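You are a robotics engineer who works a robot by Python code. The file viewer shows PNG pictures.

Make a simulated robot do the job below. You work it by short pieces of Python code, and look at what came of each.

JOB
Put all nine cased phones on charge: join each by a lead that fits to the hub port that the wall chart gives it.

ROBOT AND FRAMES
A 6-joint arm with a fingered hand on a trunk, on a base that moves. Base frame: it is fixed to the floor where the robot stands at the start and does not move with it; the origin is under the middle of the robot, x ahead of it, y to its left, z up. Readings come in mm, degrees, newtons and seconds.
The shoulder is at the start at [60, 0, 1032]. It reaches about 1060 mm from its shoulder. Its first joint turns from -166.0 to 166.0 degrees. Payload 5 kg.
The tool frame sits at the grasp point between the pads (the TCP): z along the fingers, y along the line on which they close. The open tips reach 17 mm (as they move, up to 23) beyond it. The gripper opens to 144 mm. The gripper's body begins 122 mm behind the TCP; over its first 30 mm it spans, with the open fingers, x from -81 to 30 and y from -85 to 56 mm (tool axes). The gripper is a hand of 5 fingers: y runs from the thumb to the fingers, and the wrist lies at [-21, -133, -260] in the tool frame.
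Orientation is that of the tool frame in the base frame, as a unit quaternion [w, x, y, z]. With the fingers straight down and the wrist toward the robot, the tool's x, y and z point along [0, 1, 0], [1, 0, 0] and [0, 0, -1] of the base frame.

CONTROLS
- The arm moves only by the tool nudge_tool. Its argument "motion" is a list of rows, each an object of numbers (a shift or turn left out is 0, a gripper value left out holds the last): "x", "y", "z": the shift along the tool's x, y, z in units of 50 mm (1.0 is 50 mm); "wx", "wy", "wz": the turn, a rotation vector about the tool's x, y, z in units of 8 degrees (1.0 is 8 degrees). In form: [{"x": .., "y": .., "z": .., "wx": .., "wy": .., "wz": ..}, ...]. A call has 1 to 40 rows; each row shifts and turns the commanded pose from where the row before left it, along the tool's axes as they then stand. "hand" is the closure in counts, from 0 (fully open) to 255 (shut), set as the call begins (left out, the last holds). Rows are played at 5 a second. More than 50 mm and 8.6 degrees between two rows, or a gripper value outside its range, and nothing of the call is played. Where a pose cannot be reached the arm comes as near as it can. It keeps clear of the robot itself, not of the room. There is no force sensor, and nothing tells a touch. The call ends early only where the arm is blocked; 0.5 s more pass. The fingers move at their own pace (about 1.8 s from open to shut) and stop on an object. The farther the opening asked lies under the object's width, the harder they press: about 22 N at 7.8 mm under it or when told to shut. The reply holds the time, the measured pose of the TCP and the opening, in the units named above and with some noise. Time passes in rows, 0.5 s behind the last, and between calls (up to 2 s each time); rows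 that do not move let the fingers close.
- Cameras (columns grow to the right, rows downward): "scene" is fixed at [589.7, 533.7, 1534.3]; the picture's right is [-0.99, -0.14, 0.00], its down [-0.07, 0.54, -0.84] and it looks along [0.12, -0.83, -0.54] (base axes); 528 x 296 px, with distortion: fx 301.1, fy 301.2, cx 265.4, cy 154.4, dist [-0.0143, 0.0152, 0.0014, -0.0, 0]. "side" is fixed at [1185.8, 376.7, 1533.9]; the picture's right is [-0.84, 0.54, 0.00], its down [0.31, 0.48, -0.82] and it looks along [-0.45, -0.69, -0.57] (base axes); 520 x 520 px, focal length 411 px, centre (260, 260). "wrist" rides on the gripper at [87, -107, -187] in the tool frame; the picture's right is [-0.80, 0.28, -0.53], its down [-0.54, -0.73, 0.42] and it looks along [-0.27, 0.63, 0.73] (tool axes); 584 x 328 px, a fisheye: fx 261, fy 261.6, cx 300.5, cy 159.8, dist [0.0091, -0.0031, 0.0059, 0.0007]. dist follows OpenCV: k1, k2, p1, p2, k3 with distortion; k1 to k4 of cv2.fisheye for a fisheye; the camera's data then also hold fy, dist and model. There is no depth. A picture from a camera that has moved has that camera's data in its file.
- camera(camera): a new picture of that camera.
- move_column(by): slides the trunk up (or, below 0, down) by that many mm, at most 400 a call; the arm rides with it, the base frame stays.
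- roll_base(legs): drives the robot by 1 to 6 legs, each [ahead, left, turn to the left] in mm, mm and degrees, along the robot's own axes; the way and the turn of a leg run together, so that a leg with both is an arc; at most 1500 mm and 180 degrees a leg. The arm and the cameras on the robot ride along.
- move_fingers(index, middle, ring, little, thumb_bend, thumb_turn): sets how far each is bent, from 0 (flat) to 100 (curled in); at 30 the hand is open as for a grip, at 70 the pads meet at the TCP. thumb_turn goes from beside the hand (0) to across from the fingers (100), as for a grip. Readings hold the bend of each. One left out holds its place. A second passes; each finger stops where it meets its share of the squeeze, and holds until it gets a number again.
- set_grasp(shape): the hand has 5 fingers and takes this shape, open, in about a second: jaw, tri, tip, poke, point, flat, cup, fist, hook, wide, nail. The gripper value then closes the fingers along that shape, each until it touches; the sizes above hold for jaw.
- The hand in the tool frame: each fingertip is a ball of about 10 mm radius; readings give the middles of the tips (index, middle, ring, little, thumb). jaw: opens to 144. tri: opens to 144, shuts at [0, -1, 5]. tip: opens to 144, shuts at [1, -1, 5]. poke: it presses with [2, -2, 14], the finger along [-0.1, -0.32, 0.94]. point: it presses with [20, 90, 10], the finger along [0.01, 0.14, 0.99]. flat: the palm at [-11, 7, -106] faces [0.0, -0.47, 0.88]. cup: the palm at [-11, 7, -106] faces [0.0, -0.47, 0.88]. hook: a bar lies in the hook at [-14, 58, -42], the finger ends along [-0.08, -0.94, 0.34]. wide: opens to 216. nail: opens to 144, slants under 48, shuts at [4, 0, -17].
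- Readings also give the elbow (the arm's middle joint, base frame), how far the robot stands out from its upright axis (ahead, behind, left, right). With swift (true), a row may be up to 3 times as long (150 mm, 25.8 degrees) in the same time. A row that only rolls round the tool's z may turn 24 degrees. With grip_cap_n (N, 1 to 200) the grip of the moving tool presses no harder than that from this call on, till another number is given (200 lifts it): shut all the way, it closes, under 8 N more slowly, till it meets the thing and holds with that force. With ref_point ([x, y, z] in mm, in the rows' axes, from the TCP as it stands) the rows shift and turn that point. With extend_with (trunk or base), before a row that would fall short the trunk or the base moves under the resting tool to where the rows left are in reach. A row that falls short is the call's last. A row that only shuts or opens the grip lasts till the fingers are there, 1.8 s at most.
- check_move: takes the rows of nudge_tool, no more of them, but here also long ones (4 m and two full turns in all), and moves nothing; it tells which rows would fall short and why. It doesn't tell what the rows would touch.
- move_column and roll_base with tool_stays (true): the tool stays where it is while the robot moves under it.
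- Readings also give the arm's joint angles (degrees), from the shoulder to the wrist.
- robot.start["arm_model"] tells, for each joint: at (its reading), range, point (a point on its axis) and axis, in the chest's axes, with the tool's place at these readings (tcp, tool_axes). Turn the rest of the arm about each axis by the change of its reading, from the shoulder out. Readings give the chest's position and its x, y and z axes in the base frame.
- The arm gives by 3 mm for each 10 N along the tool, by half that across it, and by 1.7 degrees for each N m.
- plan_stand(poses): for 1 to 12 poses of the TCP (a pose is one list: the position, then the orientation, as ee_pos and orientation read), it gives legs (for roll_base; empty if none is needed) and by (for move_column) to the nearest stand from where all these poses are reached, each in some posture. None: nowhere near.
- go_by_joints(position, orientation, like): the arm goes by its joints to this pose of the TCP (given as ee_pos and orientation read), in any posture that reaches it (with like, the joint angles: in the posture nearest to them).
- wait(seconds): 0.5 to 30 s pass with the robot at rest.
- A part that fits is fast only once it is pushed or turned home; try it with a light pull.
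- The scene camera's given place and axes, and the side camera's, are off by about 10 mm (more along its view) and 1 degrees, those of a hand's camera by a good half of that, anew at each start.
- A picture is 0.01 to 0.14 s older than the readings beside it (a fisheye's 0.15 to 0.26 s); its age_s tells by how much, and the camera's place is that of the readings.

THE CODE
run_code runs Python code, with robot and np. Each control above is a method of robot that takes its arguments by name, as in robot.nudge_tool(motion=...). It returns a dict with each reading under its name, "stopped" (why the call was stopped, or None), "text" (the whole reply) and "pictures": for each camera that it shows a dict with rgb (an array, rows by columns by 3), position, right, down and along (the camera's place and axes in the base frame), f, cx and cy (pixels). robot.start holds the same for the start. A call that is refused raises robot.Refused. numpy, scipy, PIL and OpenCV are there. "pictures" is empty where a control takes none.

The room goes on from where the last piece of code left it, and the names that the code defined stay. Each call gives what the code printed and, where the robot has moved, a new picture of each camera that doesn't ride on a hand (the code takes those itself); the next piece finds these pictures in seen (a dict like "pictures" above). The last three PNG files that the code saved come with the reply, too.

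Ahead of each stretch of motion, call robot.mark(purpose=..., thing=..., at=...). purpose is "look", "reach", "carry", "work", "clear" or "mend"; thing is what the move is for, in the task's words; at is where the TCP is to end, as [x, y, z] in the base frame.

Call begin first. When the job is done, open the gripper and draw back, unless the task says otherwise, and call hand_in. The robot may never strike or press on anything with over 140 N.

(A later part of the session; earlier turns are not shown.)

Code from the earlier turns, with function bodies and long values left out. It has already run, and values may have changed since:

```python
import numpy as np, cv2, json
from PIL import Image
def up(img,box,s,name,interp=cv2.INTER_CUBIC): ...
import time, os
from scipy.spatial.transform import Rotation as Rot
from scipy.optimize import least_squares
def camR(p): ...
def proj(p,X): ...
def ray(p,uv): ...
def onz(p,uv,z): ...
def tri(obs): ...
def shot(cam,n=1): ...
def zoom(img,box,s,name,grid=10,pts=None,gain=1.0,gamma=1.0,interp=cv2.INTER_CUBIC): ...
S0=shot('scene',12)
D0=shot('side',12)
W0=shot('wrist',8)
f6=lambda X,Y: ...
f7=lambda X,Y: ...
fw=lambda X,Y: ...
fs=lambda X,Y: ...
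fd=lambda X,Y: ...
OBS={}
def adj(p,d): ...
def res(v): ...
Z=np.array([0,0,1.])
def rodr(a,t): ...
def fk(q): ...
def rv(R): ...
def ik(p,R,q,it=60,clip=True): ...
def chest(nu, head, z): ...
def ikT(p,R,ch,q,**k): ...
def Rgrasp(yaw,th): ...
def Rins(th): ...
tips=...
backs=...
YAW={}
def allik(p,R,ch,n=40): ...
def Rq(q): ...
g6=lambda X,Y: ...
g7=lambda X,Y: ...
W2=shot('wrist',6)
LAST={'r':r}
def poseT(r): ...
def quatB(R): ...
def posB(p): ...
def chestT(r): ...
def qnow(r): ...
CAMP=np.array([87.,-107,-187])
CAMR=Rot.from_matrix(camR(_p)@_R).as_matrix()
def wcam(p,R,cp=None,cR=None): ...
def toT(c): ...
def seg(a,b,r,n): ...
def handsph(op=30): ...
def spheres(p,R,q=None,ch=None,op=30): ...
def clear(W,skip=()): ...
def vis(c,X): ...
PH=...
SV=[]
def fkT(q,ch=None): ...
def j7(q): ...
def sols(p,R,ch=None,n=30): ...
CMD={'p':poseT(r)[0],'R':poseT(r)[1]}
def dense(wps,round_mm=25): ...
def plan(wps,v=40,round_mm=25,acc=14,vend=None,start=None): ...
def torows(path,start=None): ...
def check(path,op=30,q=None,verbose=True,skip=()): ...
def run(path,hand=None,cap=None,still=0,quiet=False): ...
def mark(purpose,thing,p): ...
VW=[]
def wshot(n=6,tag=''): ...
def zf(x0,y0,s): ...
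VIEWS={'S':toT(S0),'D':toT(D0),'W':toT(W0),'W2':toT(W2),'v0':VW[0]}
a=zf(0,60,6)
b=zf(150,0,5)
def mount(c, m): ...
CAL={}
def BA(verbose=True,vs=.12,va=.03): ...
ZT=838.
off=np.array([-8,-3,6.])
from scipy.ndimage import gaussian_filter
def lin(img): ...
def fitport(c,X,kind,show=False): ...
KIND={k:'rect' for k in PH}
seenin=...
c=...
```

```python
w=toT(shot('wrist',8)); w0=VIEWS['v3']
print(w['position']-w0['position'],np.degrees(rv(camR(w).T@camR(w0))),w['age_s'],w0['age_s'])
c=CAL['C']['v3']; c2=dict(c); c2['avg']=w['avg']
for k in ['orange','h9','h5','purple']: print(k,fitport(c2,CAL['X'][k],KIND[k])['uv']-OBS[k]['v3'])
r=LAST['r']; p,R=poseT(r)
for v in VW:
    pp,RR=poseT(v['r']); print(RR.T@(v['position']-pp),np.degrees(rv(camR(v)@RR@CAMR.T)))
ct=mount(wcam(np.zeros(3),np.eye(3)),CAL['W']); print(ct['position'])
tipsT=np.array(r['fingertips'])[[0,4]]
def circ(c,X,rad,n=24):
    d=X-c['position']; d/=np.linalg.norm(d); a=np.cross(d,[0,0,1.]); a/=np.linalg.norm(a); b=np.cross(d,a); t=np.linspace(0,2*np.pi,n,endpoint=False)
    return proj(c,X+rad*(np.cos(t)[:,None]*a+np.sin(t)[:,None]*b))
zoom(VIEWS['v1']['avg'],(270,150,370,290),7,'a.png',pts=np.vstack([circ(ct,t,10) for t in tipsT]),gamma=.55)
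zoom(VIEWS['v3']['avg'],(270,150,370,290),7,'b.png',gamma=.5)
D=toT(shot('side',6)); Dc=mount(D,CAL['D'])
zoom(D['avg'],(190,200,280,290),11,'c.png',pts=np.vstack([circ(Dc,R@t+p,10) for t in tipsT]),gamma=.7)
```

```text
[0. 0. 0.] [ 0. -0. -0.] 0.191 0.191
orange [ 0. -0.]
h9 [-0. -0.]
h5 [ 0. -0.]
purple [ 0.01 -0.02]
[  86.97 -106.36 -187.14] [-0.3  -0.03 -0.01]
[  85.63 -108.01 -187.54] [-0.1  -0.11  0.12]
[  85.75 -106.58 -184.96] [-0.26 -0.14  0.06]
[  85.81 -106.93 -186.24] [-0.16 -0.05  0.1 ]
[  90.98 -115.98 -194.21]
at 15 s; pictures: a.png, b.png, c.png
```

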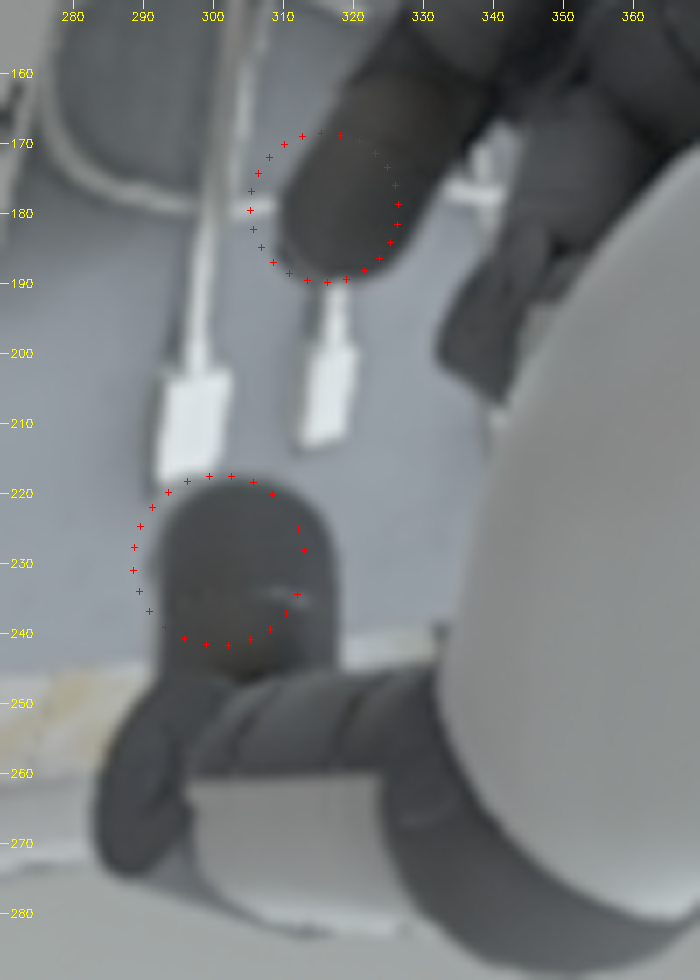

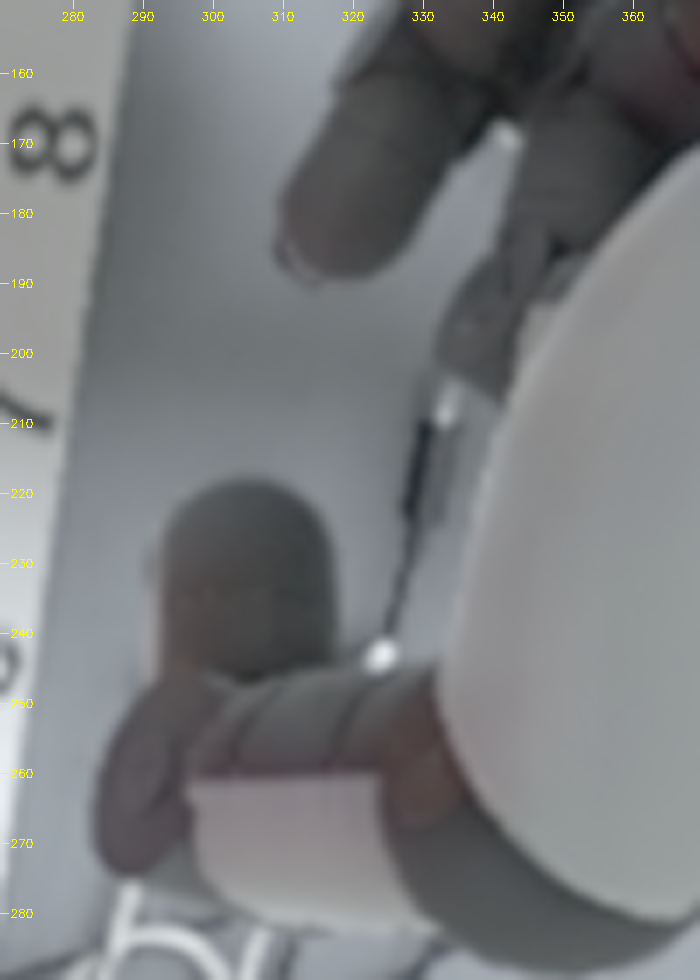

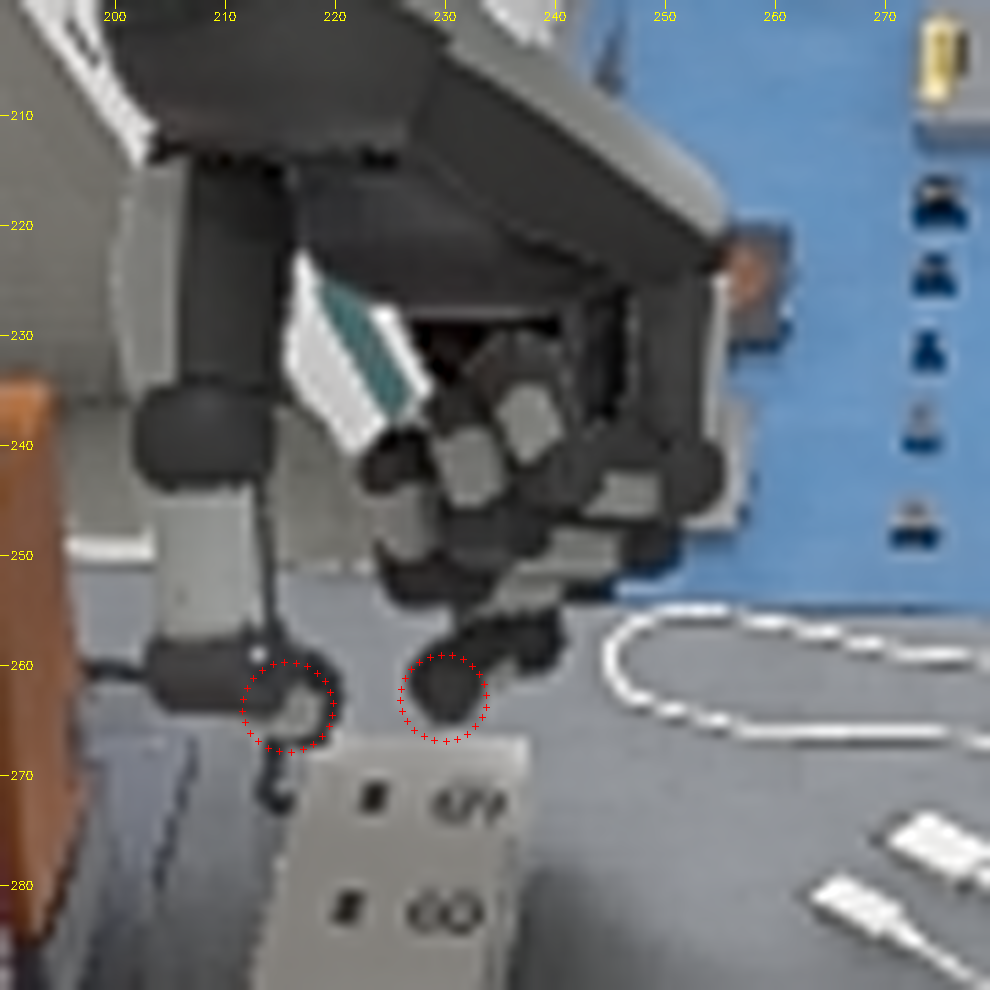

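```python
def tcp_from_cam(v):
    R=camR(v).T@CAMR; R=Rot.from_matrix(R).as_matrix(); return v['position']-R@CAMP,R
for v in VW:
    p,R=tcp_from_cam(v); print(p-v['cmd'][0],np.degrees(rv(R@v['cmd'][1].T)),'|',poseT(v['r'])[0]-v['cmd'][0],np.degrees(rv(poseT(v['r'])[1]@v['cmd'][1].T)))
TIPOBS=[(np.array([3.1,27.6,-15.4]),(319,179)),(np.array([3.4,-27.4,-18.4]),(305,230.5))]
VSIG={'W':[1.5]*3+[.15]*3,'v0':[.8]*3+[.15]*3}
def BA(verbose=True,vs=.2,va=.06):
    keys=[k for k in OBS if len(OBS[k])>=2]; vn=[v for v in VIEWS if any(v in OBS[k] for k in keys)]; wn=[v for v in vn if v not in('S','D')]
    X0=np.array([tri([(VIEWS[c],uv) for c,uv in OBS[k].items()])[0] for k in keys]); nv=18+6*len(wn)
    idx={v:[i for i,k in enumerate(keys) if v in OBS[k]] for v in vn}; uvs={v:np.array([OBS[keys[i]][v] for i in idx[v]]) for v in vn}
    sig={v:np.array([(1.0 if keys[i][0] in'AC' else (.3 if (v in('S','D','W','W2') and keys[i] in PH) else .15)) for i in idx[v]])[:,None] for v in vn}
    pri=np.r_[[10,10,14,1,1,1]*2,[5,5,8,.6,.6,.6],np.concatenate([VSIG.get(v,[vs]*3+[va]*3) for v in wn])]
    def cams(v):
        C={'S':mount(VIEWS['S'],v[:6]),'D':mount(VIEWS['D'],v[6:12])}
        for j,n in enumerate(wn): C[n]=mount(VIEWS[n],v[12:18]+v[18+6*j:24+6*j])
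        return C
    G=[[keys.index(k) for k in g if k in keys] for g in(['h%d'%i for i in range(1,10)],['red','blue','green','purple','black'],['white','yellow','pink','orange'])]
    c0=wcam(np.zeros(3),np.eye(3))
    def res(v):
        C=cams(v); X=v[nv:].reshape(-1,3); r=[((proj(C[n],X[idx[n]])-uvs[n])/sig[n]).ravel() for n in vn]+[v[:nv]/pri]
        for g in G: r.append((X[g,2]-X[g,2].mean())/.1)
        H=X[G[0],:2]; r.append((H[2:]+H[:-2]-2*H[1:-1]).ravel()/.03)
        ct=mount(c0,v[12:18])
        for t,uv in TIPOBS: r.append((proj(ct,t)[0]-uv)/1.2)
        return np.concatenate(r)
    x0=np.r_[np.zeros(nv),X0.ravel()]
    if CAL: x0[:18]=np.r_[CAL['S'],CAL['D'],CAL['W']]; x0[nv:]=np.array([CAL['X'].get(k,x) for k,x in zip(keys,X0)]).ravel()
    sol=least_squares(res,x0,loss='soft_l1'); v=sol.x; C=cams(v); X=v[nv:].reshape(-1,3)
    sd=np.sqrt(np.diag(np.linalg.inv(sol.jac.T@sol.jac)))
    CAL.update(S=v[:6],D=v[6:12],W=v[12:18],C=C,sd=dict(zip(keys,sd[nv:].reshape(-1,3))),dv={n:v[18+6*j:24+6*j] for j,n in enumerate(wn)}); CAL['X'].update(dict(zip(keys,X)))
    if verbose:
        print(v[:18].reshape(3,6),'sd W',sd[12:18])
        for n in vn:
            e=proj(C[n],X[idx[n]])-uvs[n]; print(n,'rms',np.sqrt((e**2).mean()).round(2),CAL['dv'].get(n,''),[(keys[i],ee.round(1).tolist()) for i,ee in zip(idx[n],e) if np.abs(ee).max()>(1.5 if keys[i][0] in'AC' else .5)])
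# blue and black rims near the picture's edge, by hand from the enlarged pictures
zoom(VIEWS['v1']['avg'],(115,0,185,50),12,'a.png',grid=5); zoom(VIEWS['v2']['avg'],(75,60,135,120),12,'b.png',grid=5)
BA()
for k,x in CAL['X'].items(): print(k,x,CAL['sd'].get(k))
zoom(VIEWS['v2']['avg'],(325,55,370,110),16,'c.png',grid=5)
```

```text
[-0.72 -0.61  0.94] [-0.26 -0.1   0.12] | [-0.24  1.01  1.67] [-0.01 -0.05 -0.05]
[ 0.34 -0.48  2.96] [-0.14 -0.01  0.13] | [ 1.32 -0.77  1.37] [-0.12 -0.06 -0.05]
[-0.44 -1.1   2.83] [-0.05 -0.03  0.24] | [ 1.54 -0.76  4.15] [ 0.14 -0.07 -0.  ]
[-0.64  0.92  1.26] [-0.08  0.04  0.22] | [0.7  0.75 1.58] [-0.01  0.02  0.03]
[[ -3.62  -3.49  11.97  -0.2   -0.14  -0.35]
 [  3.01  -8.22   0.29  -0.17   0.98   0.58]
 [ -5.32   1.15 -10.76  -0.14   0.39  -0.01]] sd W [0.88 0.7  1.03 0.1  0.11 0.1 ]
S rms 0.2  [('white', [-0.3, 0.6])]
D rms 0.15  []
W rms 0.28 [ 0.4  -0.25 -0.43  0.08  0.03 -0.  ] []
W2 rms 0.24 [-0.    0.03  0.05 -0.02  0.   -0.02] [('orange', [-0.1, 0.7])]
v0 rms 0.22 [ 0.67  1.06 -1.58 -0.09 -0.07 -0.02] []
v1 rms 0.05 [-0.05 -0.07  0.12  0.01  0.02  0.01] []
v2 rms 0.05 [-0.28  0.08  0.03 -0.1  -0.09  0.01] []
v3 rms 0.06 [ 0.56 -0.06 -0.2   0.12  0.05 -0.01] []
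h1 [866.85 474.65 872.19] [0.65 0.71 1.13]
h2 [866.47 429.72 872.17] [0.6  0.67 1.13]
h3 [866.08 384.8  872.19] [0.57 0.64 1.13]
h4 [865.7  339.88 872.16] [0.55 0.61 1.13]
h5 [865.32 294.98 872.2 ] [0.55 0.59 1.13]
h6 [864.94 250.1  872.17] [0.56 0.57 1.13]
h7 [864.56 205.23 872.19] [0.59 0.57 1.13]
h8 [864.19 160.36 872.16] [0.64 0.57 1.13]
h9 [863.81 115.5  872.17] [0.7  0.58 1.13]
red [1001.07  481.35 1030.45] [0.84 0.94 1.06]
white [942.56 434.83 994.37] [0.74 0.76 1.06]
blue [1000.83  387.18 1030.45] [0.95 0.97 1.07]
yellow [941.52 341.   994.36] [0.72 0.65 1.06]
green [ 999.15  293.66 1030.45] [0.78 0.69 1.07]
pink [941.1  247.38 994.31] [0.7  0.62 1.05]
purple [ 998.29  199.98 1030.44] [0.81 0.71 1.07]
orange [940.44 154.04 994.36] [0.77 0.63 1.06]
A1 [600.43  63.64 849.87] [1.62 1.66 2.93]
C1 [595.04  32.41 849.02] [1.66 1.69 3.04]
A2 [722.64  96.32 850.51] [1.82 1.8  2.88]
C2 [742.99 121.48 848.36] [1.87 1.76 2.82]
A3 [734.35 279.64 853.41] [1.31 1.62 2.21]
C3 [781.1  277.84 852.11] [1.82 2.09 2.79]
A4 [687.12 246.4  847.31] [1.34 1.49 2.11]
C4 [717.14 225.29 847.68] [1.75 2.25 3.04]
A5 [601.29 335.98 847.78] [1.43 1.52 2.14]
C5 [616.56 306.58 847.6 ] [1.33 1.45 2.08]
A6 [612.27 431.75 849.87] [1.41 1.45 2.05]
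C6 [604.21 406.39 848.13] [1.46 1.48 2.12]
A7 [590.29 499.43 849.83] [1.61 1.81 2.41]
C7 [593.97 466.39 849.81] [1.63 1.82 2.4 ]
A8 [655.73 547.83 849.86] [1.44 1.44 2.02]
C8 [625.48 542.28 849.37] [1.44 1.46 2.02]
A9 [760.48 543.8  850.5 ] [1.34 1.38 2.05]
C9 [723.71 538.14 849.79] [1.35 1.44 2.08]
at 15 s; pictures: a.png, b.png, c.png
```

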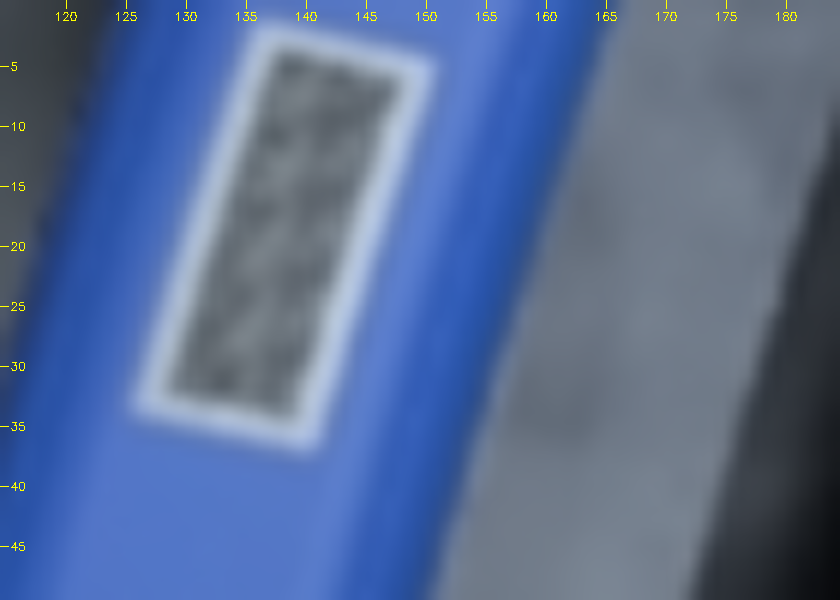

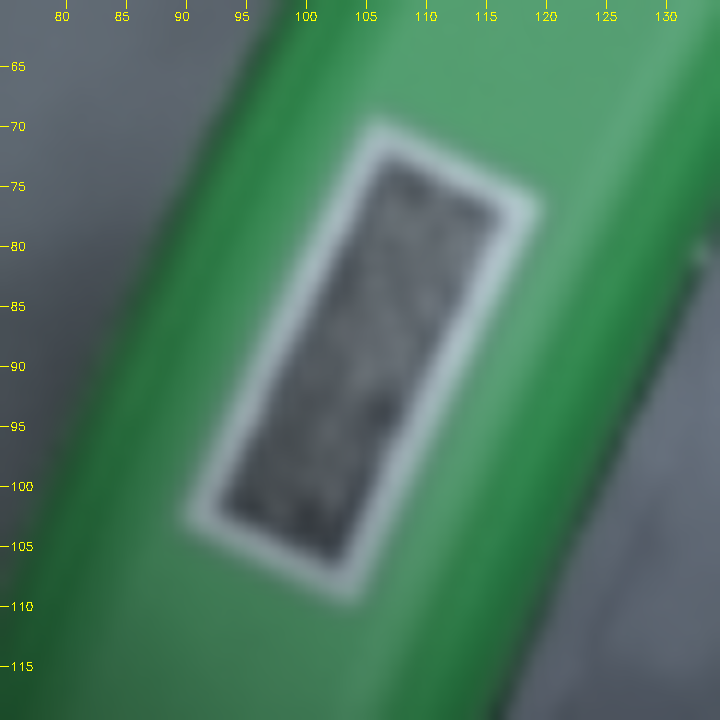

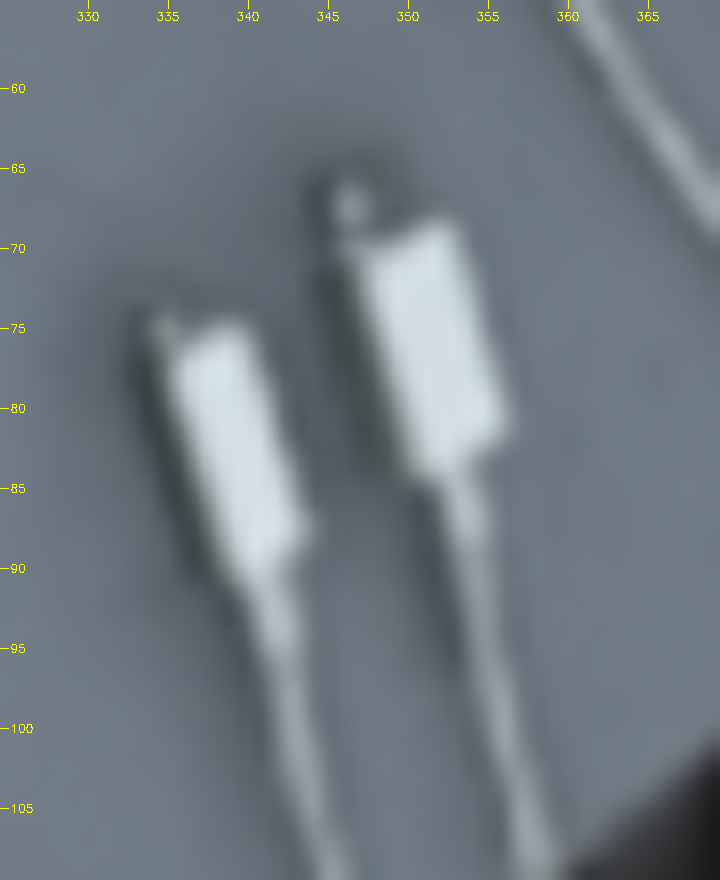

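```python
OBS['blue']['v1']=(138.2,19.1)
BA(verbose=False)
ZT=842.2
BOX={'table':([539,-1400,790],[1081,615,ZT]),'wall':([1081,-2000,0],[1300,2000,2500]),'hub':([822,82,ZT],[882,504,872.5]),'front':([933,115,ZT],[950,474,995]),'back':([991,67,ZT],[1009,521,1031]),'rack':([911,55,ZT],[1026,535,896]),'sign':([856,-330,ZT],[1085,-13,1100]),'sock':([1041,-30,ZT],[1085,80,1000])}
def sync(v):
    CMD['p'],CMD['R']=tcp_from_cam(v)
sync(VW[-1])
Dc=CAL['C']['D']
a=onz(Dc,fd(*tips['A2']),850)[0]; b=onz(Dc,fd(*backs['A2']),850)[0]; print(a,b,np.degrees(np.arctan2(*(a-b)[1::-1])))
Rg=Rgrasp(-35,35); pg=np.array([722.6,96.3,ZT+14])
p1=pg+[0,0,95]
path=plan([(np.array([790,150,975.]),Rot.from_rotvec(.4*rv(Rg@CMD['R'].T)).as_matrix()@CMD['R']),(p1,Rg)],v=44); e,wst,qs=check(path,op=32)
check([(p1,Rg)],op=144,q=qs[-1]); check([(pg,Rg)],op=34,q=qs[-1])
print(robot.check_move(motion=torows(path+plan([(pg,Rg)],start=(p1,Rg))))['text'])
```

```text
[735.73  86.47 850.  ] [710.07 104.83 850.  ] -35.58060195984047
rows 10 ikerr 0.0 qend [ 22.   7. 121. -76.  88. 151.] qmin [ 22.   7.  66. -76.  88.  75.] qmax [ 38.  37. 121. -45. 118. 151.] dq [ 2.  7.  8.  6.  6. 11.]
  clear {'wall': (57.0, 75, 0), 'hub': (43.4, 0, 0), 'front': (47.5, 14, 0), 'back': (64.7, 74, 0), 'rack': (65.9, 10, 0)}
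rows 1 ikerr 0.0 qend [ 22.   7. 121. -76.  88. 151.] qmin [ 22.   7. 121. -76.  88. 151.] qmax [ 22.   7. 121. -76.  88. 151.] dq 
  clear {}
rows 1 ikerr 0.0 qend [ 22.  18. 124. -76.  78. 166.] qmin [ 22.  18. 124. -76.  78. 166.] qmax [ 22.  18. 124. -76.  78. 166.] dq 
  clear {'table': (-1.1, 0, 0), 'hub': (68.9, 13, 0)}
every row is in reach
fingertips at the last pose, as now bent (base frame): [[606.0, -363.0, 871.0], [624.0, -314.0, 904.0], [621.0, -288.0, 901.0], [617.0, -269.0, 898.0], [658.0, -346.0, 873.0]]
at 15 s; pictures: scene, side
```

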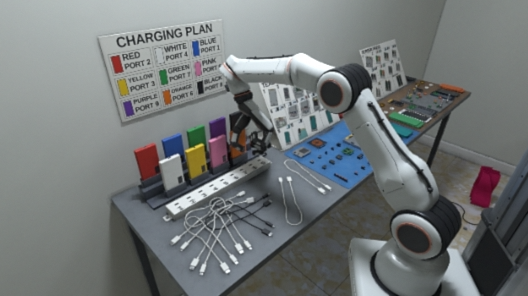

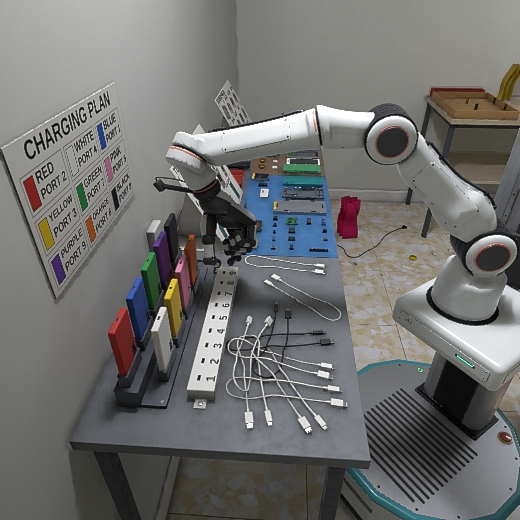

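```python
mark('reach','white lead, wide plug',pg)
r=run(path)
r=robot.set_grasp(shape='tip'); LAST['r']=r; print(r['fingertips'],r['gripper_width'])
w=wshot(6,'A2high'); VIEWS['v4']=w
p2=pg+[0,0,30]
r=run(plan([(p2,Rg)],v=10,acc=5),hand=205,still=2); print(r['text'])
w=wshot(8,'A2hover'); VIEWS['v5']=w
D=toT(shot('side',6)); S=toT(shot('scene',6))
zoom(w['avg'],(0,0,584,328),2,'a.png',grid=20)
zoom(D['avg'],(220,190,340,310),8,'b.png',gamma=.7)
zoom(S['avg'],(240,100,340,200),9,'c.png',gamma=.7)
```

```text
t 17.5 at [723.13  96.58 950.9 ] err [ 0.53  0.28 -0.3 ] rot [ 0.24 -0.09 -0.25] w 31.6 tips [3.1, 27.6, -15.4] [3.4, -27.4, -18.4] q [ 22.   8. 121. -76.  88. 151.] cz 1030.4
[[0.3, 78.4, 5.1], [-12.0, -6.0, -66.5], [-34.8, -10.0, -79.4], [-52.0, -12.3, -88.3], [-0.2, -80.6, 3.1]] 134.3
t 21.1 at [724.06  97.67 885.9 ] err [ 1.46  1.37 -0.3 ] rot [ 0.24 -0.09 -0.25] w 28.3 tips [0.0, 24.1, 4.8] [0.3, -26.2, 3.7] q [ 22.  15. 123. -75.  81. 162.] cz 1030.5
t: 21.1
ee_pos: [634.8, -361.7, 885.9]
orientation: [0.176, 0.768, -0.565, 0.243]
gripper_width: 28.3
shape: tip
bend: [62.0, 93.0, 95.0, 96.0, 62.0, 100.0]
fingertips: [[0.0, 24.1, 4.8], [-11.2, -4.6, -66.3], [-34.8, -10.0, -79.4], [-52.0, -10.8, -87.6], [0.3, -26.2, 3.7]]
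joint angles: [21.9, 14.6, 0.0, 123.0, -75.3, 80.9, 161.5]
elbow: [424.8, -46.0, 1367.0]
joints allow a turn about the tool's z of: [40.0, -60.0]
trunk travel left (down, up): [-441.0, 149.0]
robot x, y, heading: [250.0, -2.5, -0.2]
stands out: [524.0, 319.0, 319.0, 386.0]
chest position: [249.5, -0.3, 1030.5]
chest axes: [[1.0, -0.003, -0.0006], [0.003, 1.0, 0.0002], [0.0006, -0.0002, 1.0]]
at 21 s; pictures: scene, side, a.png, b.png, c.png
```

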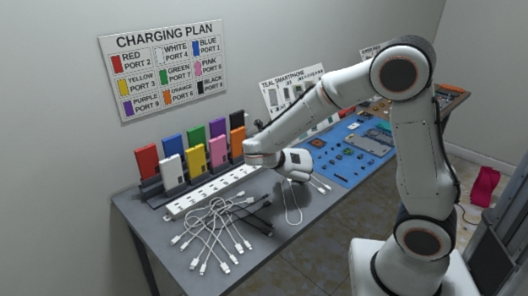

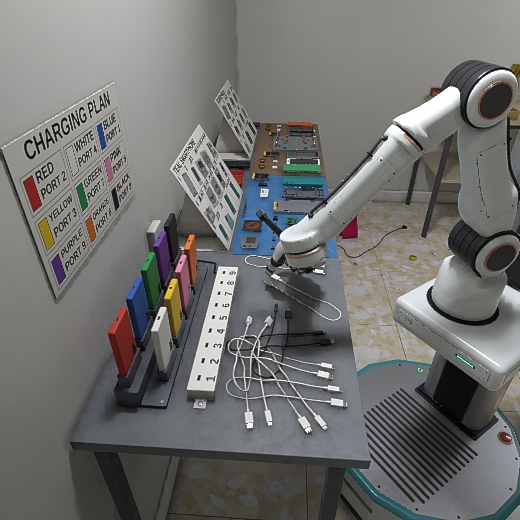

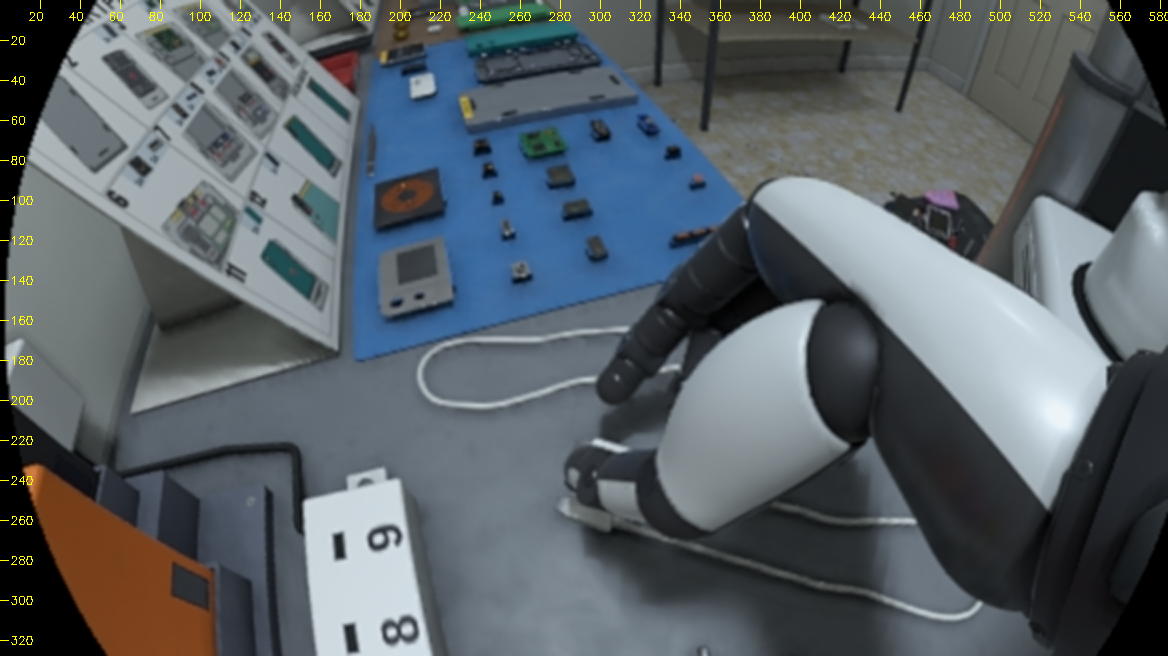

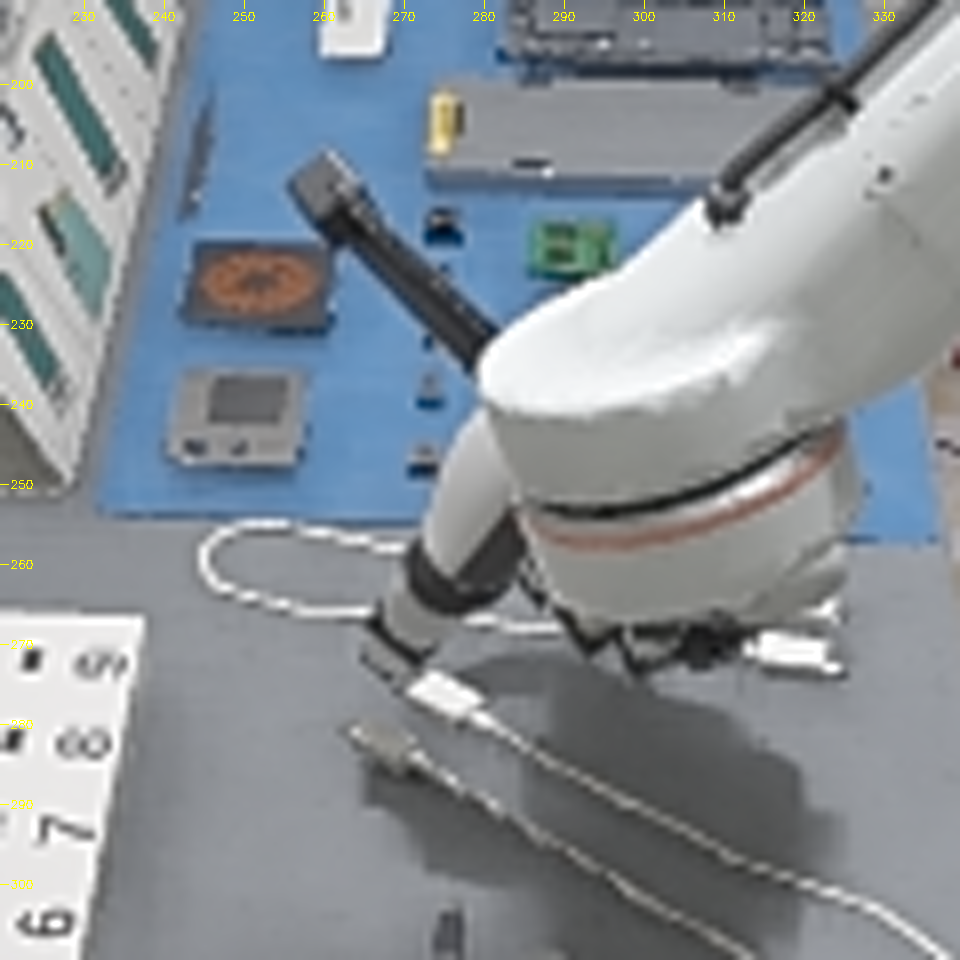

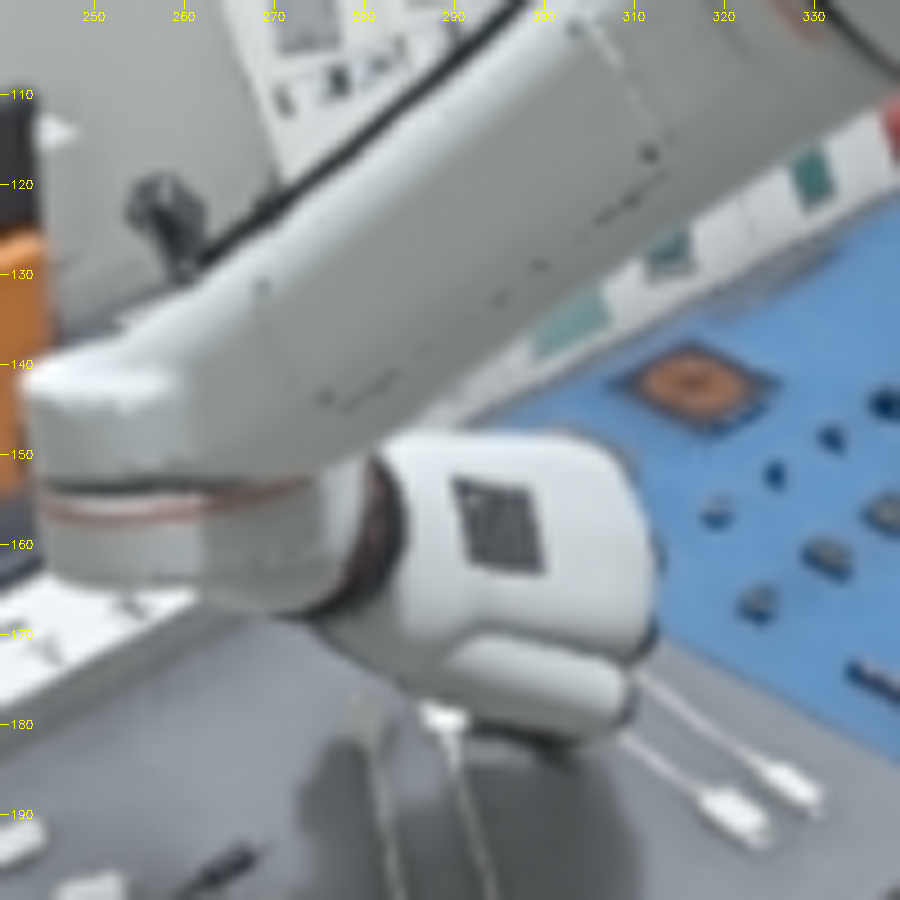

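```python
def addview(vn,ks,maxrms=8):
    c=CAL['C'].get(vn) or mount(VIEWS[vn],CAL['W'])
    for k in ks:
        f=fitport(c,CAL['X'][k],KIND[k])
        if f is None: print(vn,k,'none'); continue
        print(vn,k,f['X']-CAL['X'][k],f['size'],round(f['blur'],2),round(f['rms'],1),round(f['con'])); OBS[k][vn]=tuple(f['uv'])
w=VIEWS['v4']; zoom(w['avg'],(0,0,584,328),2,'a.png',grid=20,pts=proj(mount(w,CAL['W']),[CAL['X'][k] for k in CAL['X']]))
zoom(w['avg'],(250,190,340,310),9,'b.png',gamma=.8)
zoom(VIEWS['v5']['avg'],(260,170,350,290),9,'c.png',gamma=.7)
addview('v5',['h9','h8'])
for v in VW[-2:]:
    p,R=tcp_from_cam(v); print(p-v['cmd'][0],np.degrees(rv(R@v['cmd'][1].T)))
```

```text
v5 h9 [ 1.87 -0.63  0.  ] [13.53  5.67] 0.79 3.6 -179
v5 h8 none
[-0.22  0.15  1.21] [ 0.06  0.01 -0.19]
[ 1.91 -0.3   0.81] [ 0.03 -0.08 -0.25]
at 21 s; pictures: a.png, b.png, c.png
```

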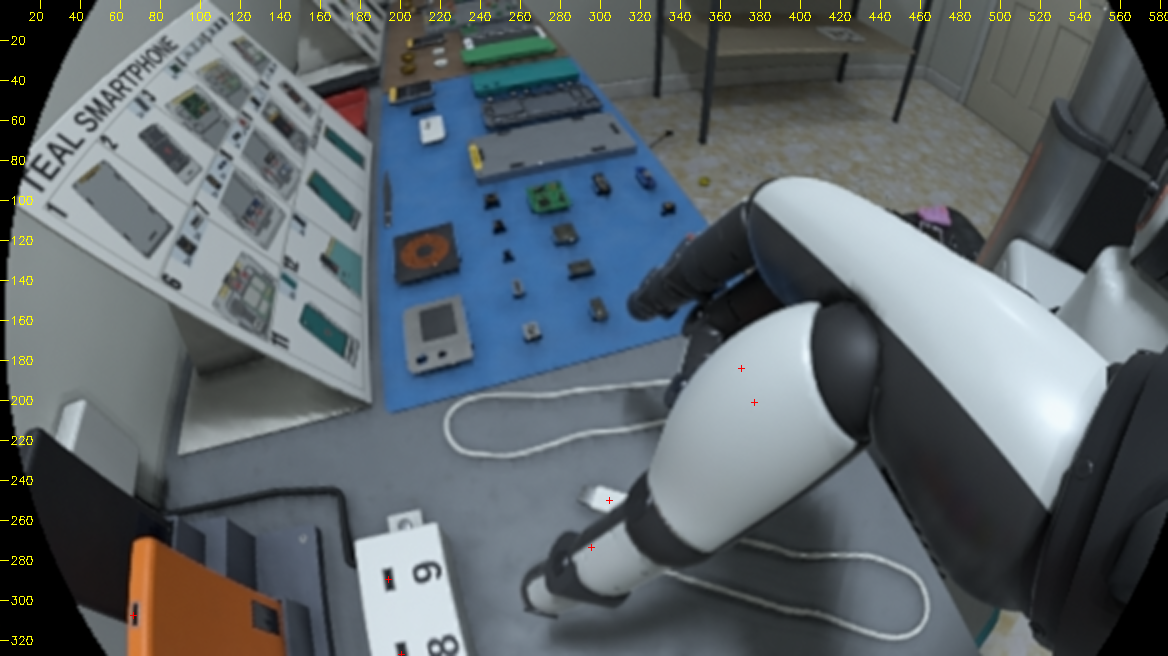

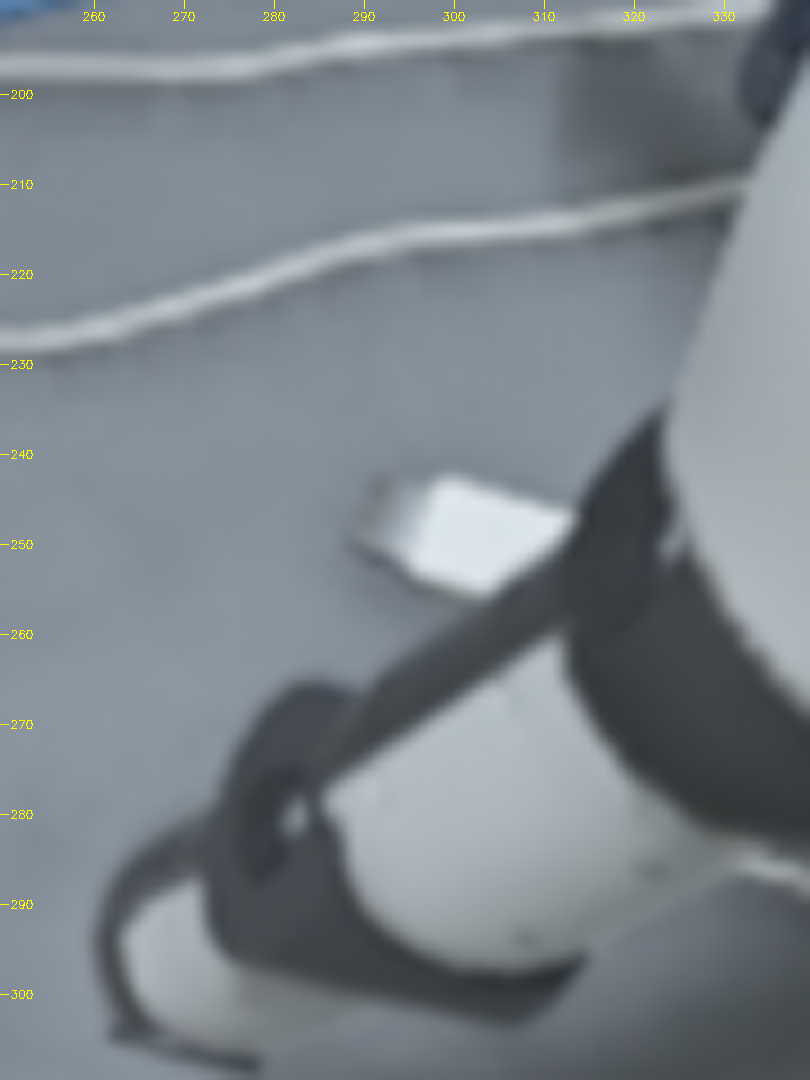

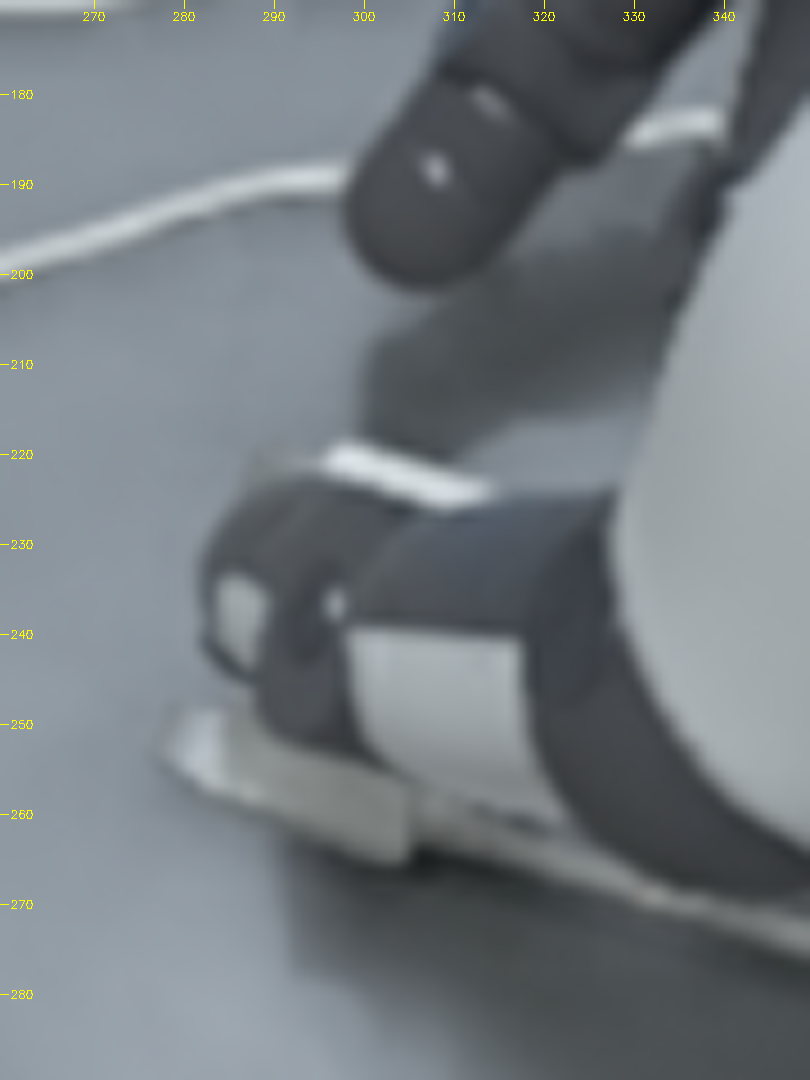

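```python
addview('v4',['h9'])
VSIG={'W':[1.5]*3+[.15]*3,'v0':[1.2]*3+[.2]*3}
TIPOBS+= [(np.array([0,24.1,4.8]),(307.6,192.6))]
BA(vs=.7,va=.12)
def boxfaces(x0,x1,w,h):
    V=lambda a,b,c:[x1 if a else x0,(b-.5)*w,(c-.5)*h]
    return [np.array(f,float) for f in([V(0,0,1),V(1,0,1),V(1,1,1),V(0,1,1)],[V(0,0,0),V(0,1,0),V(1,1,0),V(1,0,0)],[V(0,1,0),V(0,1,1),V(1,1,1),V(1,1,0)],[V(0,0,0),V(1,0,0),V(1,0,1),V(0,0,1)],[V(1,0,0),V(1,1,0),V(1,1,1),V(1,0,1)],[V(0,0,0),V(0,0,1),V(0,1,1),V(0,1,0)])]
def cylfaces(x0,x1,d,n=8):
    t=(np.arange(n+1)+.5)*2*np.pi/n; rr=d/2/np.sqrt(np.cos(np.pi/n)); y,z=rr*np.cos(t),rr*np.sin(t)
    F=[np.array([[x0,y[i],z[i]],[x0,y[i+1],z[i+1]],[x1,y[i+1],z[i+1]],[x1,y[i],z[i]]]) for i in range(n)]
    return F+[np.c_[np.full(n,x1),y[:n],z[:n]],np.c_[np.full(n,x0),y[:n],z[:n]][::-1]]
# plug frame: origin at the middle of the body's front face (the shoulder), x to the tip, y across the width, z up
DIM={'A':dict(L=24.,W=16.,H=8.,l=10.,w=12.,h=4.5,rl=8.,rd=5.),'C':dict(L=24.,W=11.5,H=6.5,l=7.,w=8.3,h=2.6,rl=8.,rd=4.5)}
def plugparts(kind,d=None):
    d=d or DIM[kind]
    body=cylfaces(-d['L'],0,d['W']) if d.get('cylbody') else boxfaces(-d['L'],0,d['W'],d['H'])
    tip=cylfaces(0,d['l'],d['w'],6) if kind=='B' else boxfaces(0,d['l'],d['w'],d['h'])
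    return [(cylfaces(-d['L']-d['rl'],-d['L'],d['rd'],6),(-d['L']-d['rl'],-d['L'])),(body,(-d['L'],0)),(tip,(0,d['l']))]
def polycov(uv,gx,gy,ss):
    e=np.roll(uv,-1,0)-uv; ar=(uv[:,0]*e[:,1]-uv[:,1]*e[:,0]).sum(); sg=1 if ar>0 else -1; cov=None
    for a,b in zip(uv,e):
        L=np.hypot(*b)+1e-9; c=np.clip(.5+sg*ss*(b[0]*(gy-a[1])-b[1]*(gx-a[0]))/L,0,1); cov=c if cov is None else np.minimum(cov,c)
    th=abs(ar)/2/max(np.hypot(e[:,0],e[:,1]).max(),1e-6)*ss
    return cov*min(1,th)
def plugcols(c,p,R,kind,box,blur,d=None,ss=3):
    x0,y0,x1,y1=box; gx=((np.arange(x0*ss,x1*ss)+.5)/ss-.5)[None,:].astype(np.float32); gy=((np.arange(y0*ss,y1*ss)+.5)/ss-.5)[:,None].astype(np.float32)
    o=R.T@(c['position']-p); parts=plugparts(kind,d); order=sorted(range(3),key=lambda i:max(parts[i][1][0]-o[0],o[0]-parts[i][1][1],0))
    free=np.ones((gy.size,gx.size),np.float32); cols={}
    for i in order:
        tot=0; cs={}
        for j,f in enumerate(parts[i][0]):
            nrm=np.cross(f[1]-f[0],f[2]-f[1])
            if nrm@(o-f[0])<=0: continue
            cv_=polycov(proj(c,f@R.T+p),gx,gy,ss); cs[(i,j)]=cv_; tot=tot+cv_
        nm=np.maximum(tot,1)
        for k in cs: cols[k]=cs[k]/nm*free
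        free=free*(1-tot/nm)
    cols['bg']=free
    return {k:cv2.resize(cv2.GaussianBlur(v.astype(np.float32),(0,0),max(blur,.05)*ss),(x1-x0,y1-y0),interpolation=cv2.INTER_AREA) for k,v in cols.items()}
def plugpts(kind,d=None): return np.vstack([f for pt in plugparts(kind,d)[1:] for f in pt[0]])
def prep(c,p,R,kind,mg=3,excl=None,blur=None):
    uv=proj(c,plugpts(kind)@R.T+p); H,W=c['avg'].shape[:2]
    box=(max(int(uv[:,0].min())-mg-3,0),max(int(uv[:,1].min())-mg-3,0),min(int(uv[:,0].max())+mg+5,W),min(int(uv[:,1].max())+mg+5,H))
    m=np.zeros((H,W),np.uint8); cv2.fillConvexPoly(m,cv2.convexHull(np.round(uv).astype(np.int32)),1); m=cv2.dilate(m,cv2.getStructuringElement(cv2.MORPH_ELLIPSE,(2*mg+1,2*mg+1)))
    if excl is not None:
        if isinstance(excl,np.ndarray) and excl.shape==m.shape: m[excl>0]=0
        else:
            for e in excl: cv2.fillPoly(m,[np.round(np.array(e)).astype(np.int32)],0)
    m=m[box[1]:box[3],box[0]:box[2]]>0; yy,xx=np.nonzero(m)
    bl=blur or (.82 if c.get('model')=='fisheye' else (.5 if c.get('model')=='radial' else .2))
    return dict(c=c,box=box,m=m,I=c['avg'][box[1]:box[3],box[0]:box[2]].mean(2)[m],xx=(xx-xx.mean())/10,yy=(yy-yy.mean())/10,blur=bl)
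def plugres(o,p,R,kind,d=None,full=False):
    cols=plugcols(o['c'],p,R,kind,o['box'],o['blur'],d); m=o['m']; bg=cols.pop('bg')[m]
    A=np.array([bg,bg*o['xx'],bg*o['yy'],bg*o['xx']**2,bg*o['yy']**2,bg*o['xx']*o['yy']]+[v[m] for v in cols.values()]).T; n=A.shape[1]
    lam=np.r_[0,.3,.3,1.5,1.5,1.5,np.full(n-6,.05)]; pri=np.r_[np.zeros(6),np.full(n-6,o['I'].mean())]
    co=np.linalg.solve(A.T@A+np.diag(lam+1e-6),A.T@o['I']+lam*pri); f=A@co
    return (f,dict(zip(cols,co[6:].round()))) if full else f-o['I']
def Ryaw(y): return rodr(Z,np.radians(y))
def overlay(c,p,R,kind,s=12,mg=8,d=None,gamma=.8,extra=None,name=None):
    uv=proj(c,plugpts(kind,d)@R.T+p); x0,y0=np.maximum(uv.min(0).astype(int)-mg,0); x1,y1=uv.max(0).astype(int)+mg
    im=zoom(c['avg'],(x0,y0,x1,y1),s,None,gamma=gamma); im2=im.copy(); o=R.T@(c['position']-p)
    for pt in plugparts(kind,d)[1:]:
        for f in pt[0]:
            if np.cross(f[1]-f[0],f[2]-f[1])@(o-f[0])>0: cv2.polylines(im2,[np.round(((proj(c,f@R.T+p)-[x0,y0]+.5)*s-.5)*16).astype(np.int32)],True,(255,40,40),1,cv2.LINE_AA,4)
    if extra is not None:
        for f in extra: cv2.polylines(im2,[np.round(((proj(c,f)-[x0,y0]+.5)*s-.5)*16).astype(np.int32)],True,(40,255,40),1,cv2.LINE_AA,4)
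    out=np.hstack([im,im2])
    if name: Image.fromarray(out).save(name)
    return out
def sheet(ims,name,W=1500):
    rows=[];cur=[];w=0
    for im in ims:
        if cur and w+im.shape[1]>W: rows.append(cur);cur=[];w=0
        cur.append(im);w+=im.shape[1]+4
    rows.append(cur); H=sum(max(i.shape[0] for i in r)+4 for r in rows); Wd=max(sum(i.shape[1]+4 for i in r) for r in rows); S=np.zeros((H,Wd,3),np.uint8); y=0
    for r in rows:
        x=0
        for i in r: S[y:y+i.shape[0],x:x+i.shape[1]]=i; x+=i.shape[1]+4
        y+=max(i.shape[0] for i in r)+4
    Image.fromarray(S).save(name)
C=CAL['C']; PL={}
def fitflat(obs,p,yaw,kind,dimfree=(),zfree=True,pri=None):
    d0=dict(DIM[kind])
    def un(v):
        d=dict(d0)
        for i,k in enumerate(dimfree): d[k]=d0[k]+v[4+i]
        return p+v[:3]*[1,1,1 if zfree else 0],Ryaw(yaw+v[3]*3),d
    def res(v):
        pp,R,d=un(v); return np.concatenate([plugres(o,pp,R,kind,d)/6 for o in obs]+[v[:4]/10,v[4:]/1.])
    so=least_squares(res,np.zeros(4+len(dimfree)),diff_step=None,jac=lambda v:np.array([(res(v+e)-res(v-e))/.2 for e in .1*np.eye(len(v))]).T,loss='soft_l1',max_nfev=25)
    pp,R,d=un(so.x); return pp,yaw+so.x[3]*3,d,np.sqrt(np.mean(so.fun**2))*6
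t0=time.time(); ims=[]
for k,vs in [('A2',['D','S','W2','v2']),('C2',['D','S','W2','v2']),('A9',['D','S','W2','v0']),('C9',['D','S','W2','v0']),('A8',['D','S','W2','v0']),('C8',['D','S','W2','v0'])]:
    kind=k[0]; R=Ryaw(YAW[k]); p=CAL['X'][k]+R[:,0]*12; p[2]=ZT+DIM[kind]['H']/2
    obs=[prep(C[v],p,R,kind,mg=2) for v in vs]; p,y,d,e=fitflat(obs,p,YAW[k],kind,('L','W','H','l'))
    print(k,p,round(y,1),{a:round(b,1) for a,b in d.items()},round(e,1)); PL[k]=(p,y)
    ims+=[overlay(C[v],p,Ryaw(y),kind,s=9,mg=4,d=d) for v in(vs[0],vs[3])]
sheet(ims,'a.png'); print(time.time()-t0)
```

```text
v4 h9 [-0.38 -0.03  0.  ] [13.48  5.64] 0.78 3.5 -180
[[ -3.32  -3.95  12.49  -0.21  -0.15  -0.43]
 [  4.09  -7.54   1.32  -0.14   0.92   0.55]
 [ -5.02   1.65 -10.51  -0.02   0.37  -0.06]] sd W [0.82 0.9  1.03 0.12 0.12 0.12]
S rms 0.2  [('white', [-0.3, 0.6])]
D rms 0.15  []
W rms 0.27 [ 0.4   0.02 -0.29  0.02  0.03 -0.01] []
W2 rms 0.24 [-0.17  0.32  0.35 -0.05 -0.01 -0.05] [('orange', [-0.1, 0.7])]
v0 rms 0.21 [ 0.54  0.83 -1.43 -0.12 -0.03  0.01] []
v1 rms 0.03 [-0.19 -0.19  0.37  0.01  0.09  0.02] []
v2 rms 0.04 [-0.41  0.19  0.03 -0.09 -0.07  0.03] []
v3 rms 0.04 [ 0.67 -0.15 -0.79  0.12  0.02  0.  ] []
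v4 rms 0.01 [-0.39  0.02 -0.18 -0.02 -0.06  0.02] []
v5 rms 0.02 [ 0.74  0.08  0.27  0.    0.09 -0.03] []
A2 [731.84  88.98 846.06] -37.7 {'L': np.float64(23.9), 'W': np.float64(16.3), 'H': np.float64(7.2), 'l': np.float64(7.6), 'w': 12.0, 'h': 4.5, 'rl': 8.0, 'rd': 5.0} 6.4
C2 [751.67 114.11 845.71] -37.8 {'L': np.float64(23.8), 'W': np.float64(12.1), 'H': np.float64(6.1), 'l': np.float64(5.2), 'w': 8.3, 'h': 2.6, 'rl': 8.0, 'rd': 4.5} 5.9
A9 [757.43 555.47 847.61] 100.6 {'L': np.float64(23.2), 'W': np.float64(15.3), 'H': np.float64(7.2), 'l': np.float64(10.2), 'w': 12.0, 'h': 4.5, 'rl': 8.0, 'rd': 5.0} 8.0
C9 [720.47 549.64 847.28] 103.5 {'L': np.float64(23.4), 'W': np.float64(11.4), 'H': np.float64(6.0), 'l': np.float64(7.5), 'w': 8.3, 'h': 2.6, 'rl': 8.0, 'rd': 4.5} 8.9
A8 [649.74 557.9  846.39] 119.6 {'L': np.float64(23.2), 'W': np.float64(15.5), 'H': np.float64(7.7), 'l': np.float64(8.3), 'w': 12.0, 'h': 4.5, 'rl': 8.0, 'rd': 5.0} 10.2
C8 [618.32 552.21 846.33] 124.5 {'L': np.float64(23.8), 'W': np.float64(11.4), 'H': np.float64(7.1), 'l': np.float64(6.2), 'w': 8.3, 'h': 2.6, 'rl': 8.0, 'rd': 4.5} 8.4
27.84407615661621
at 21 s; pictures: a.png
```

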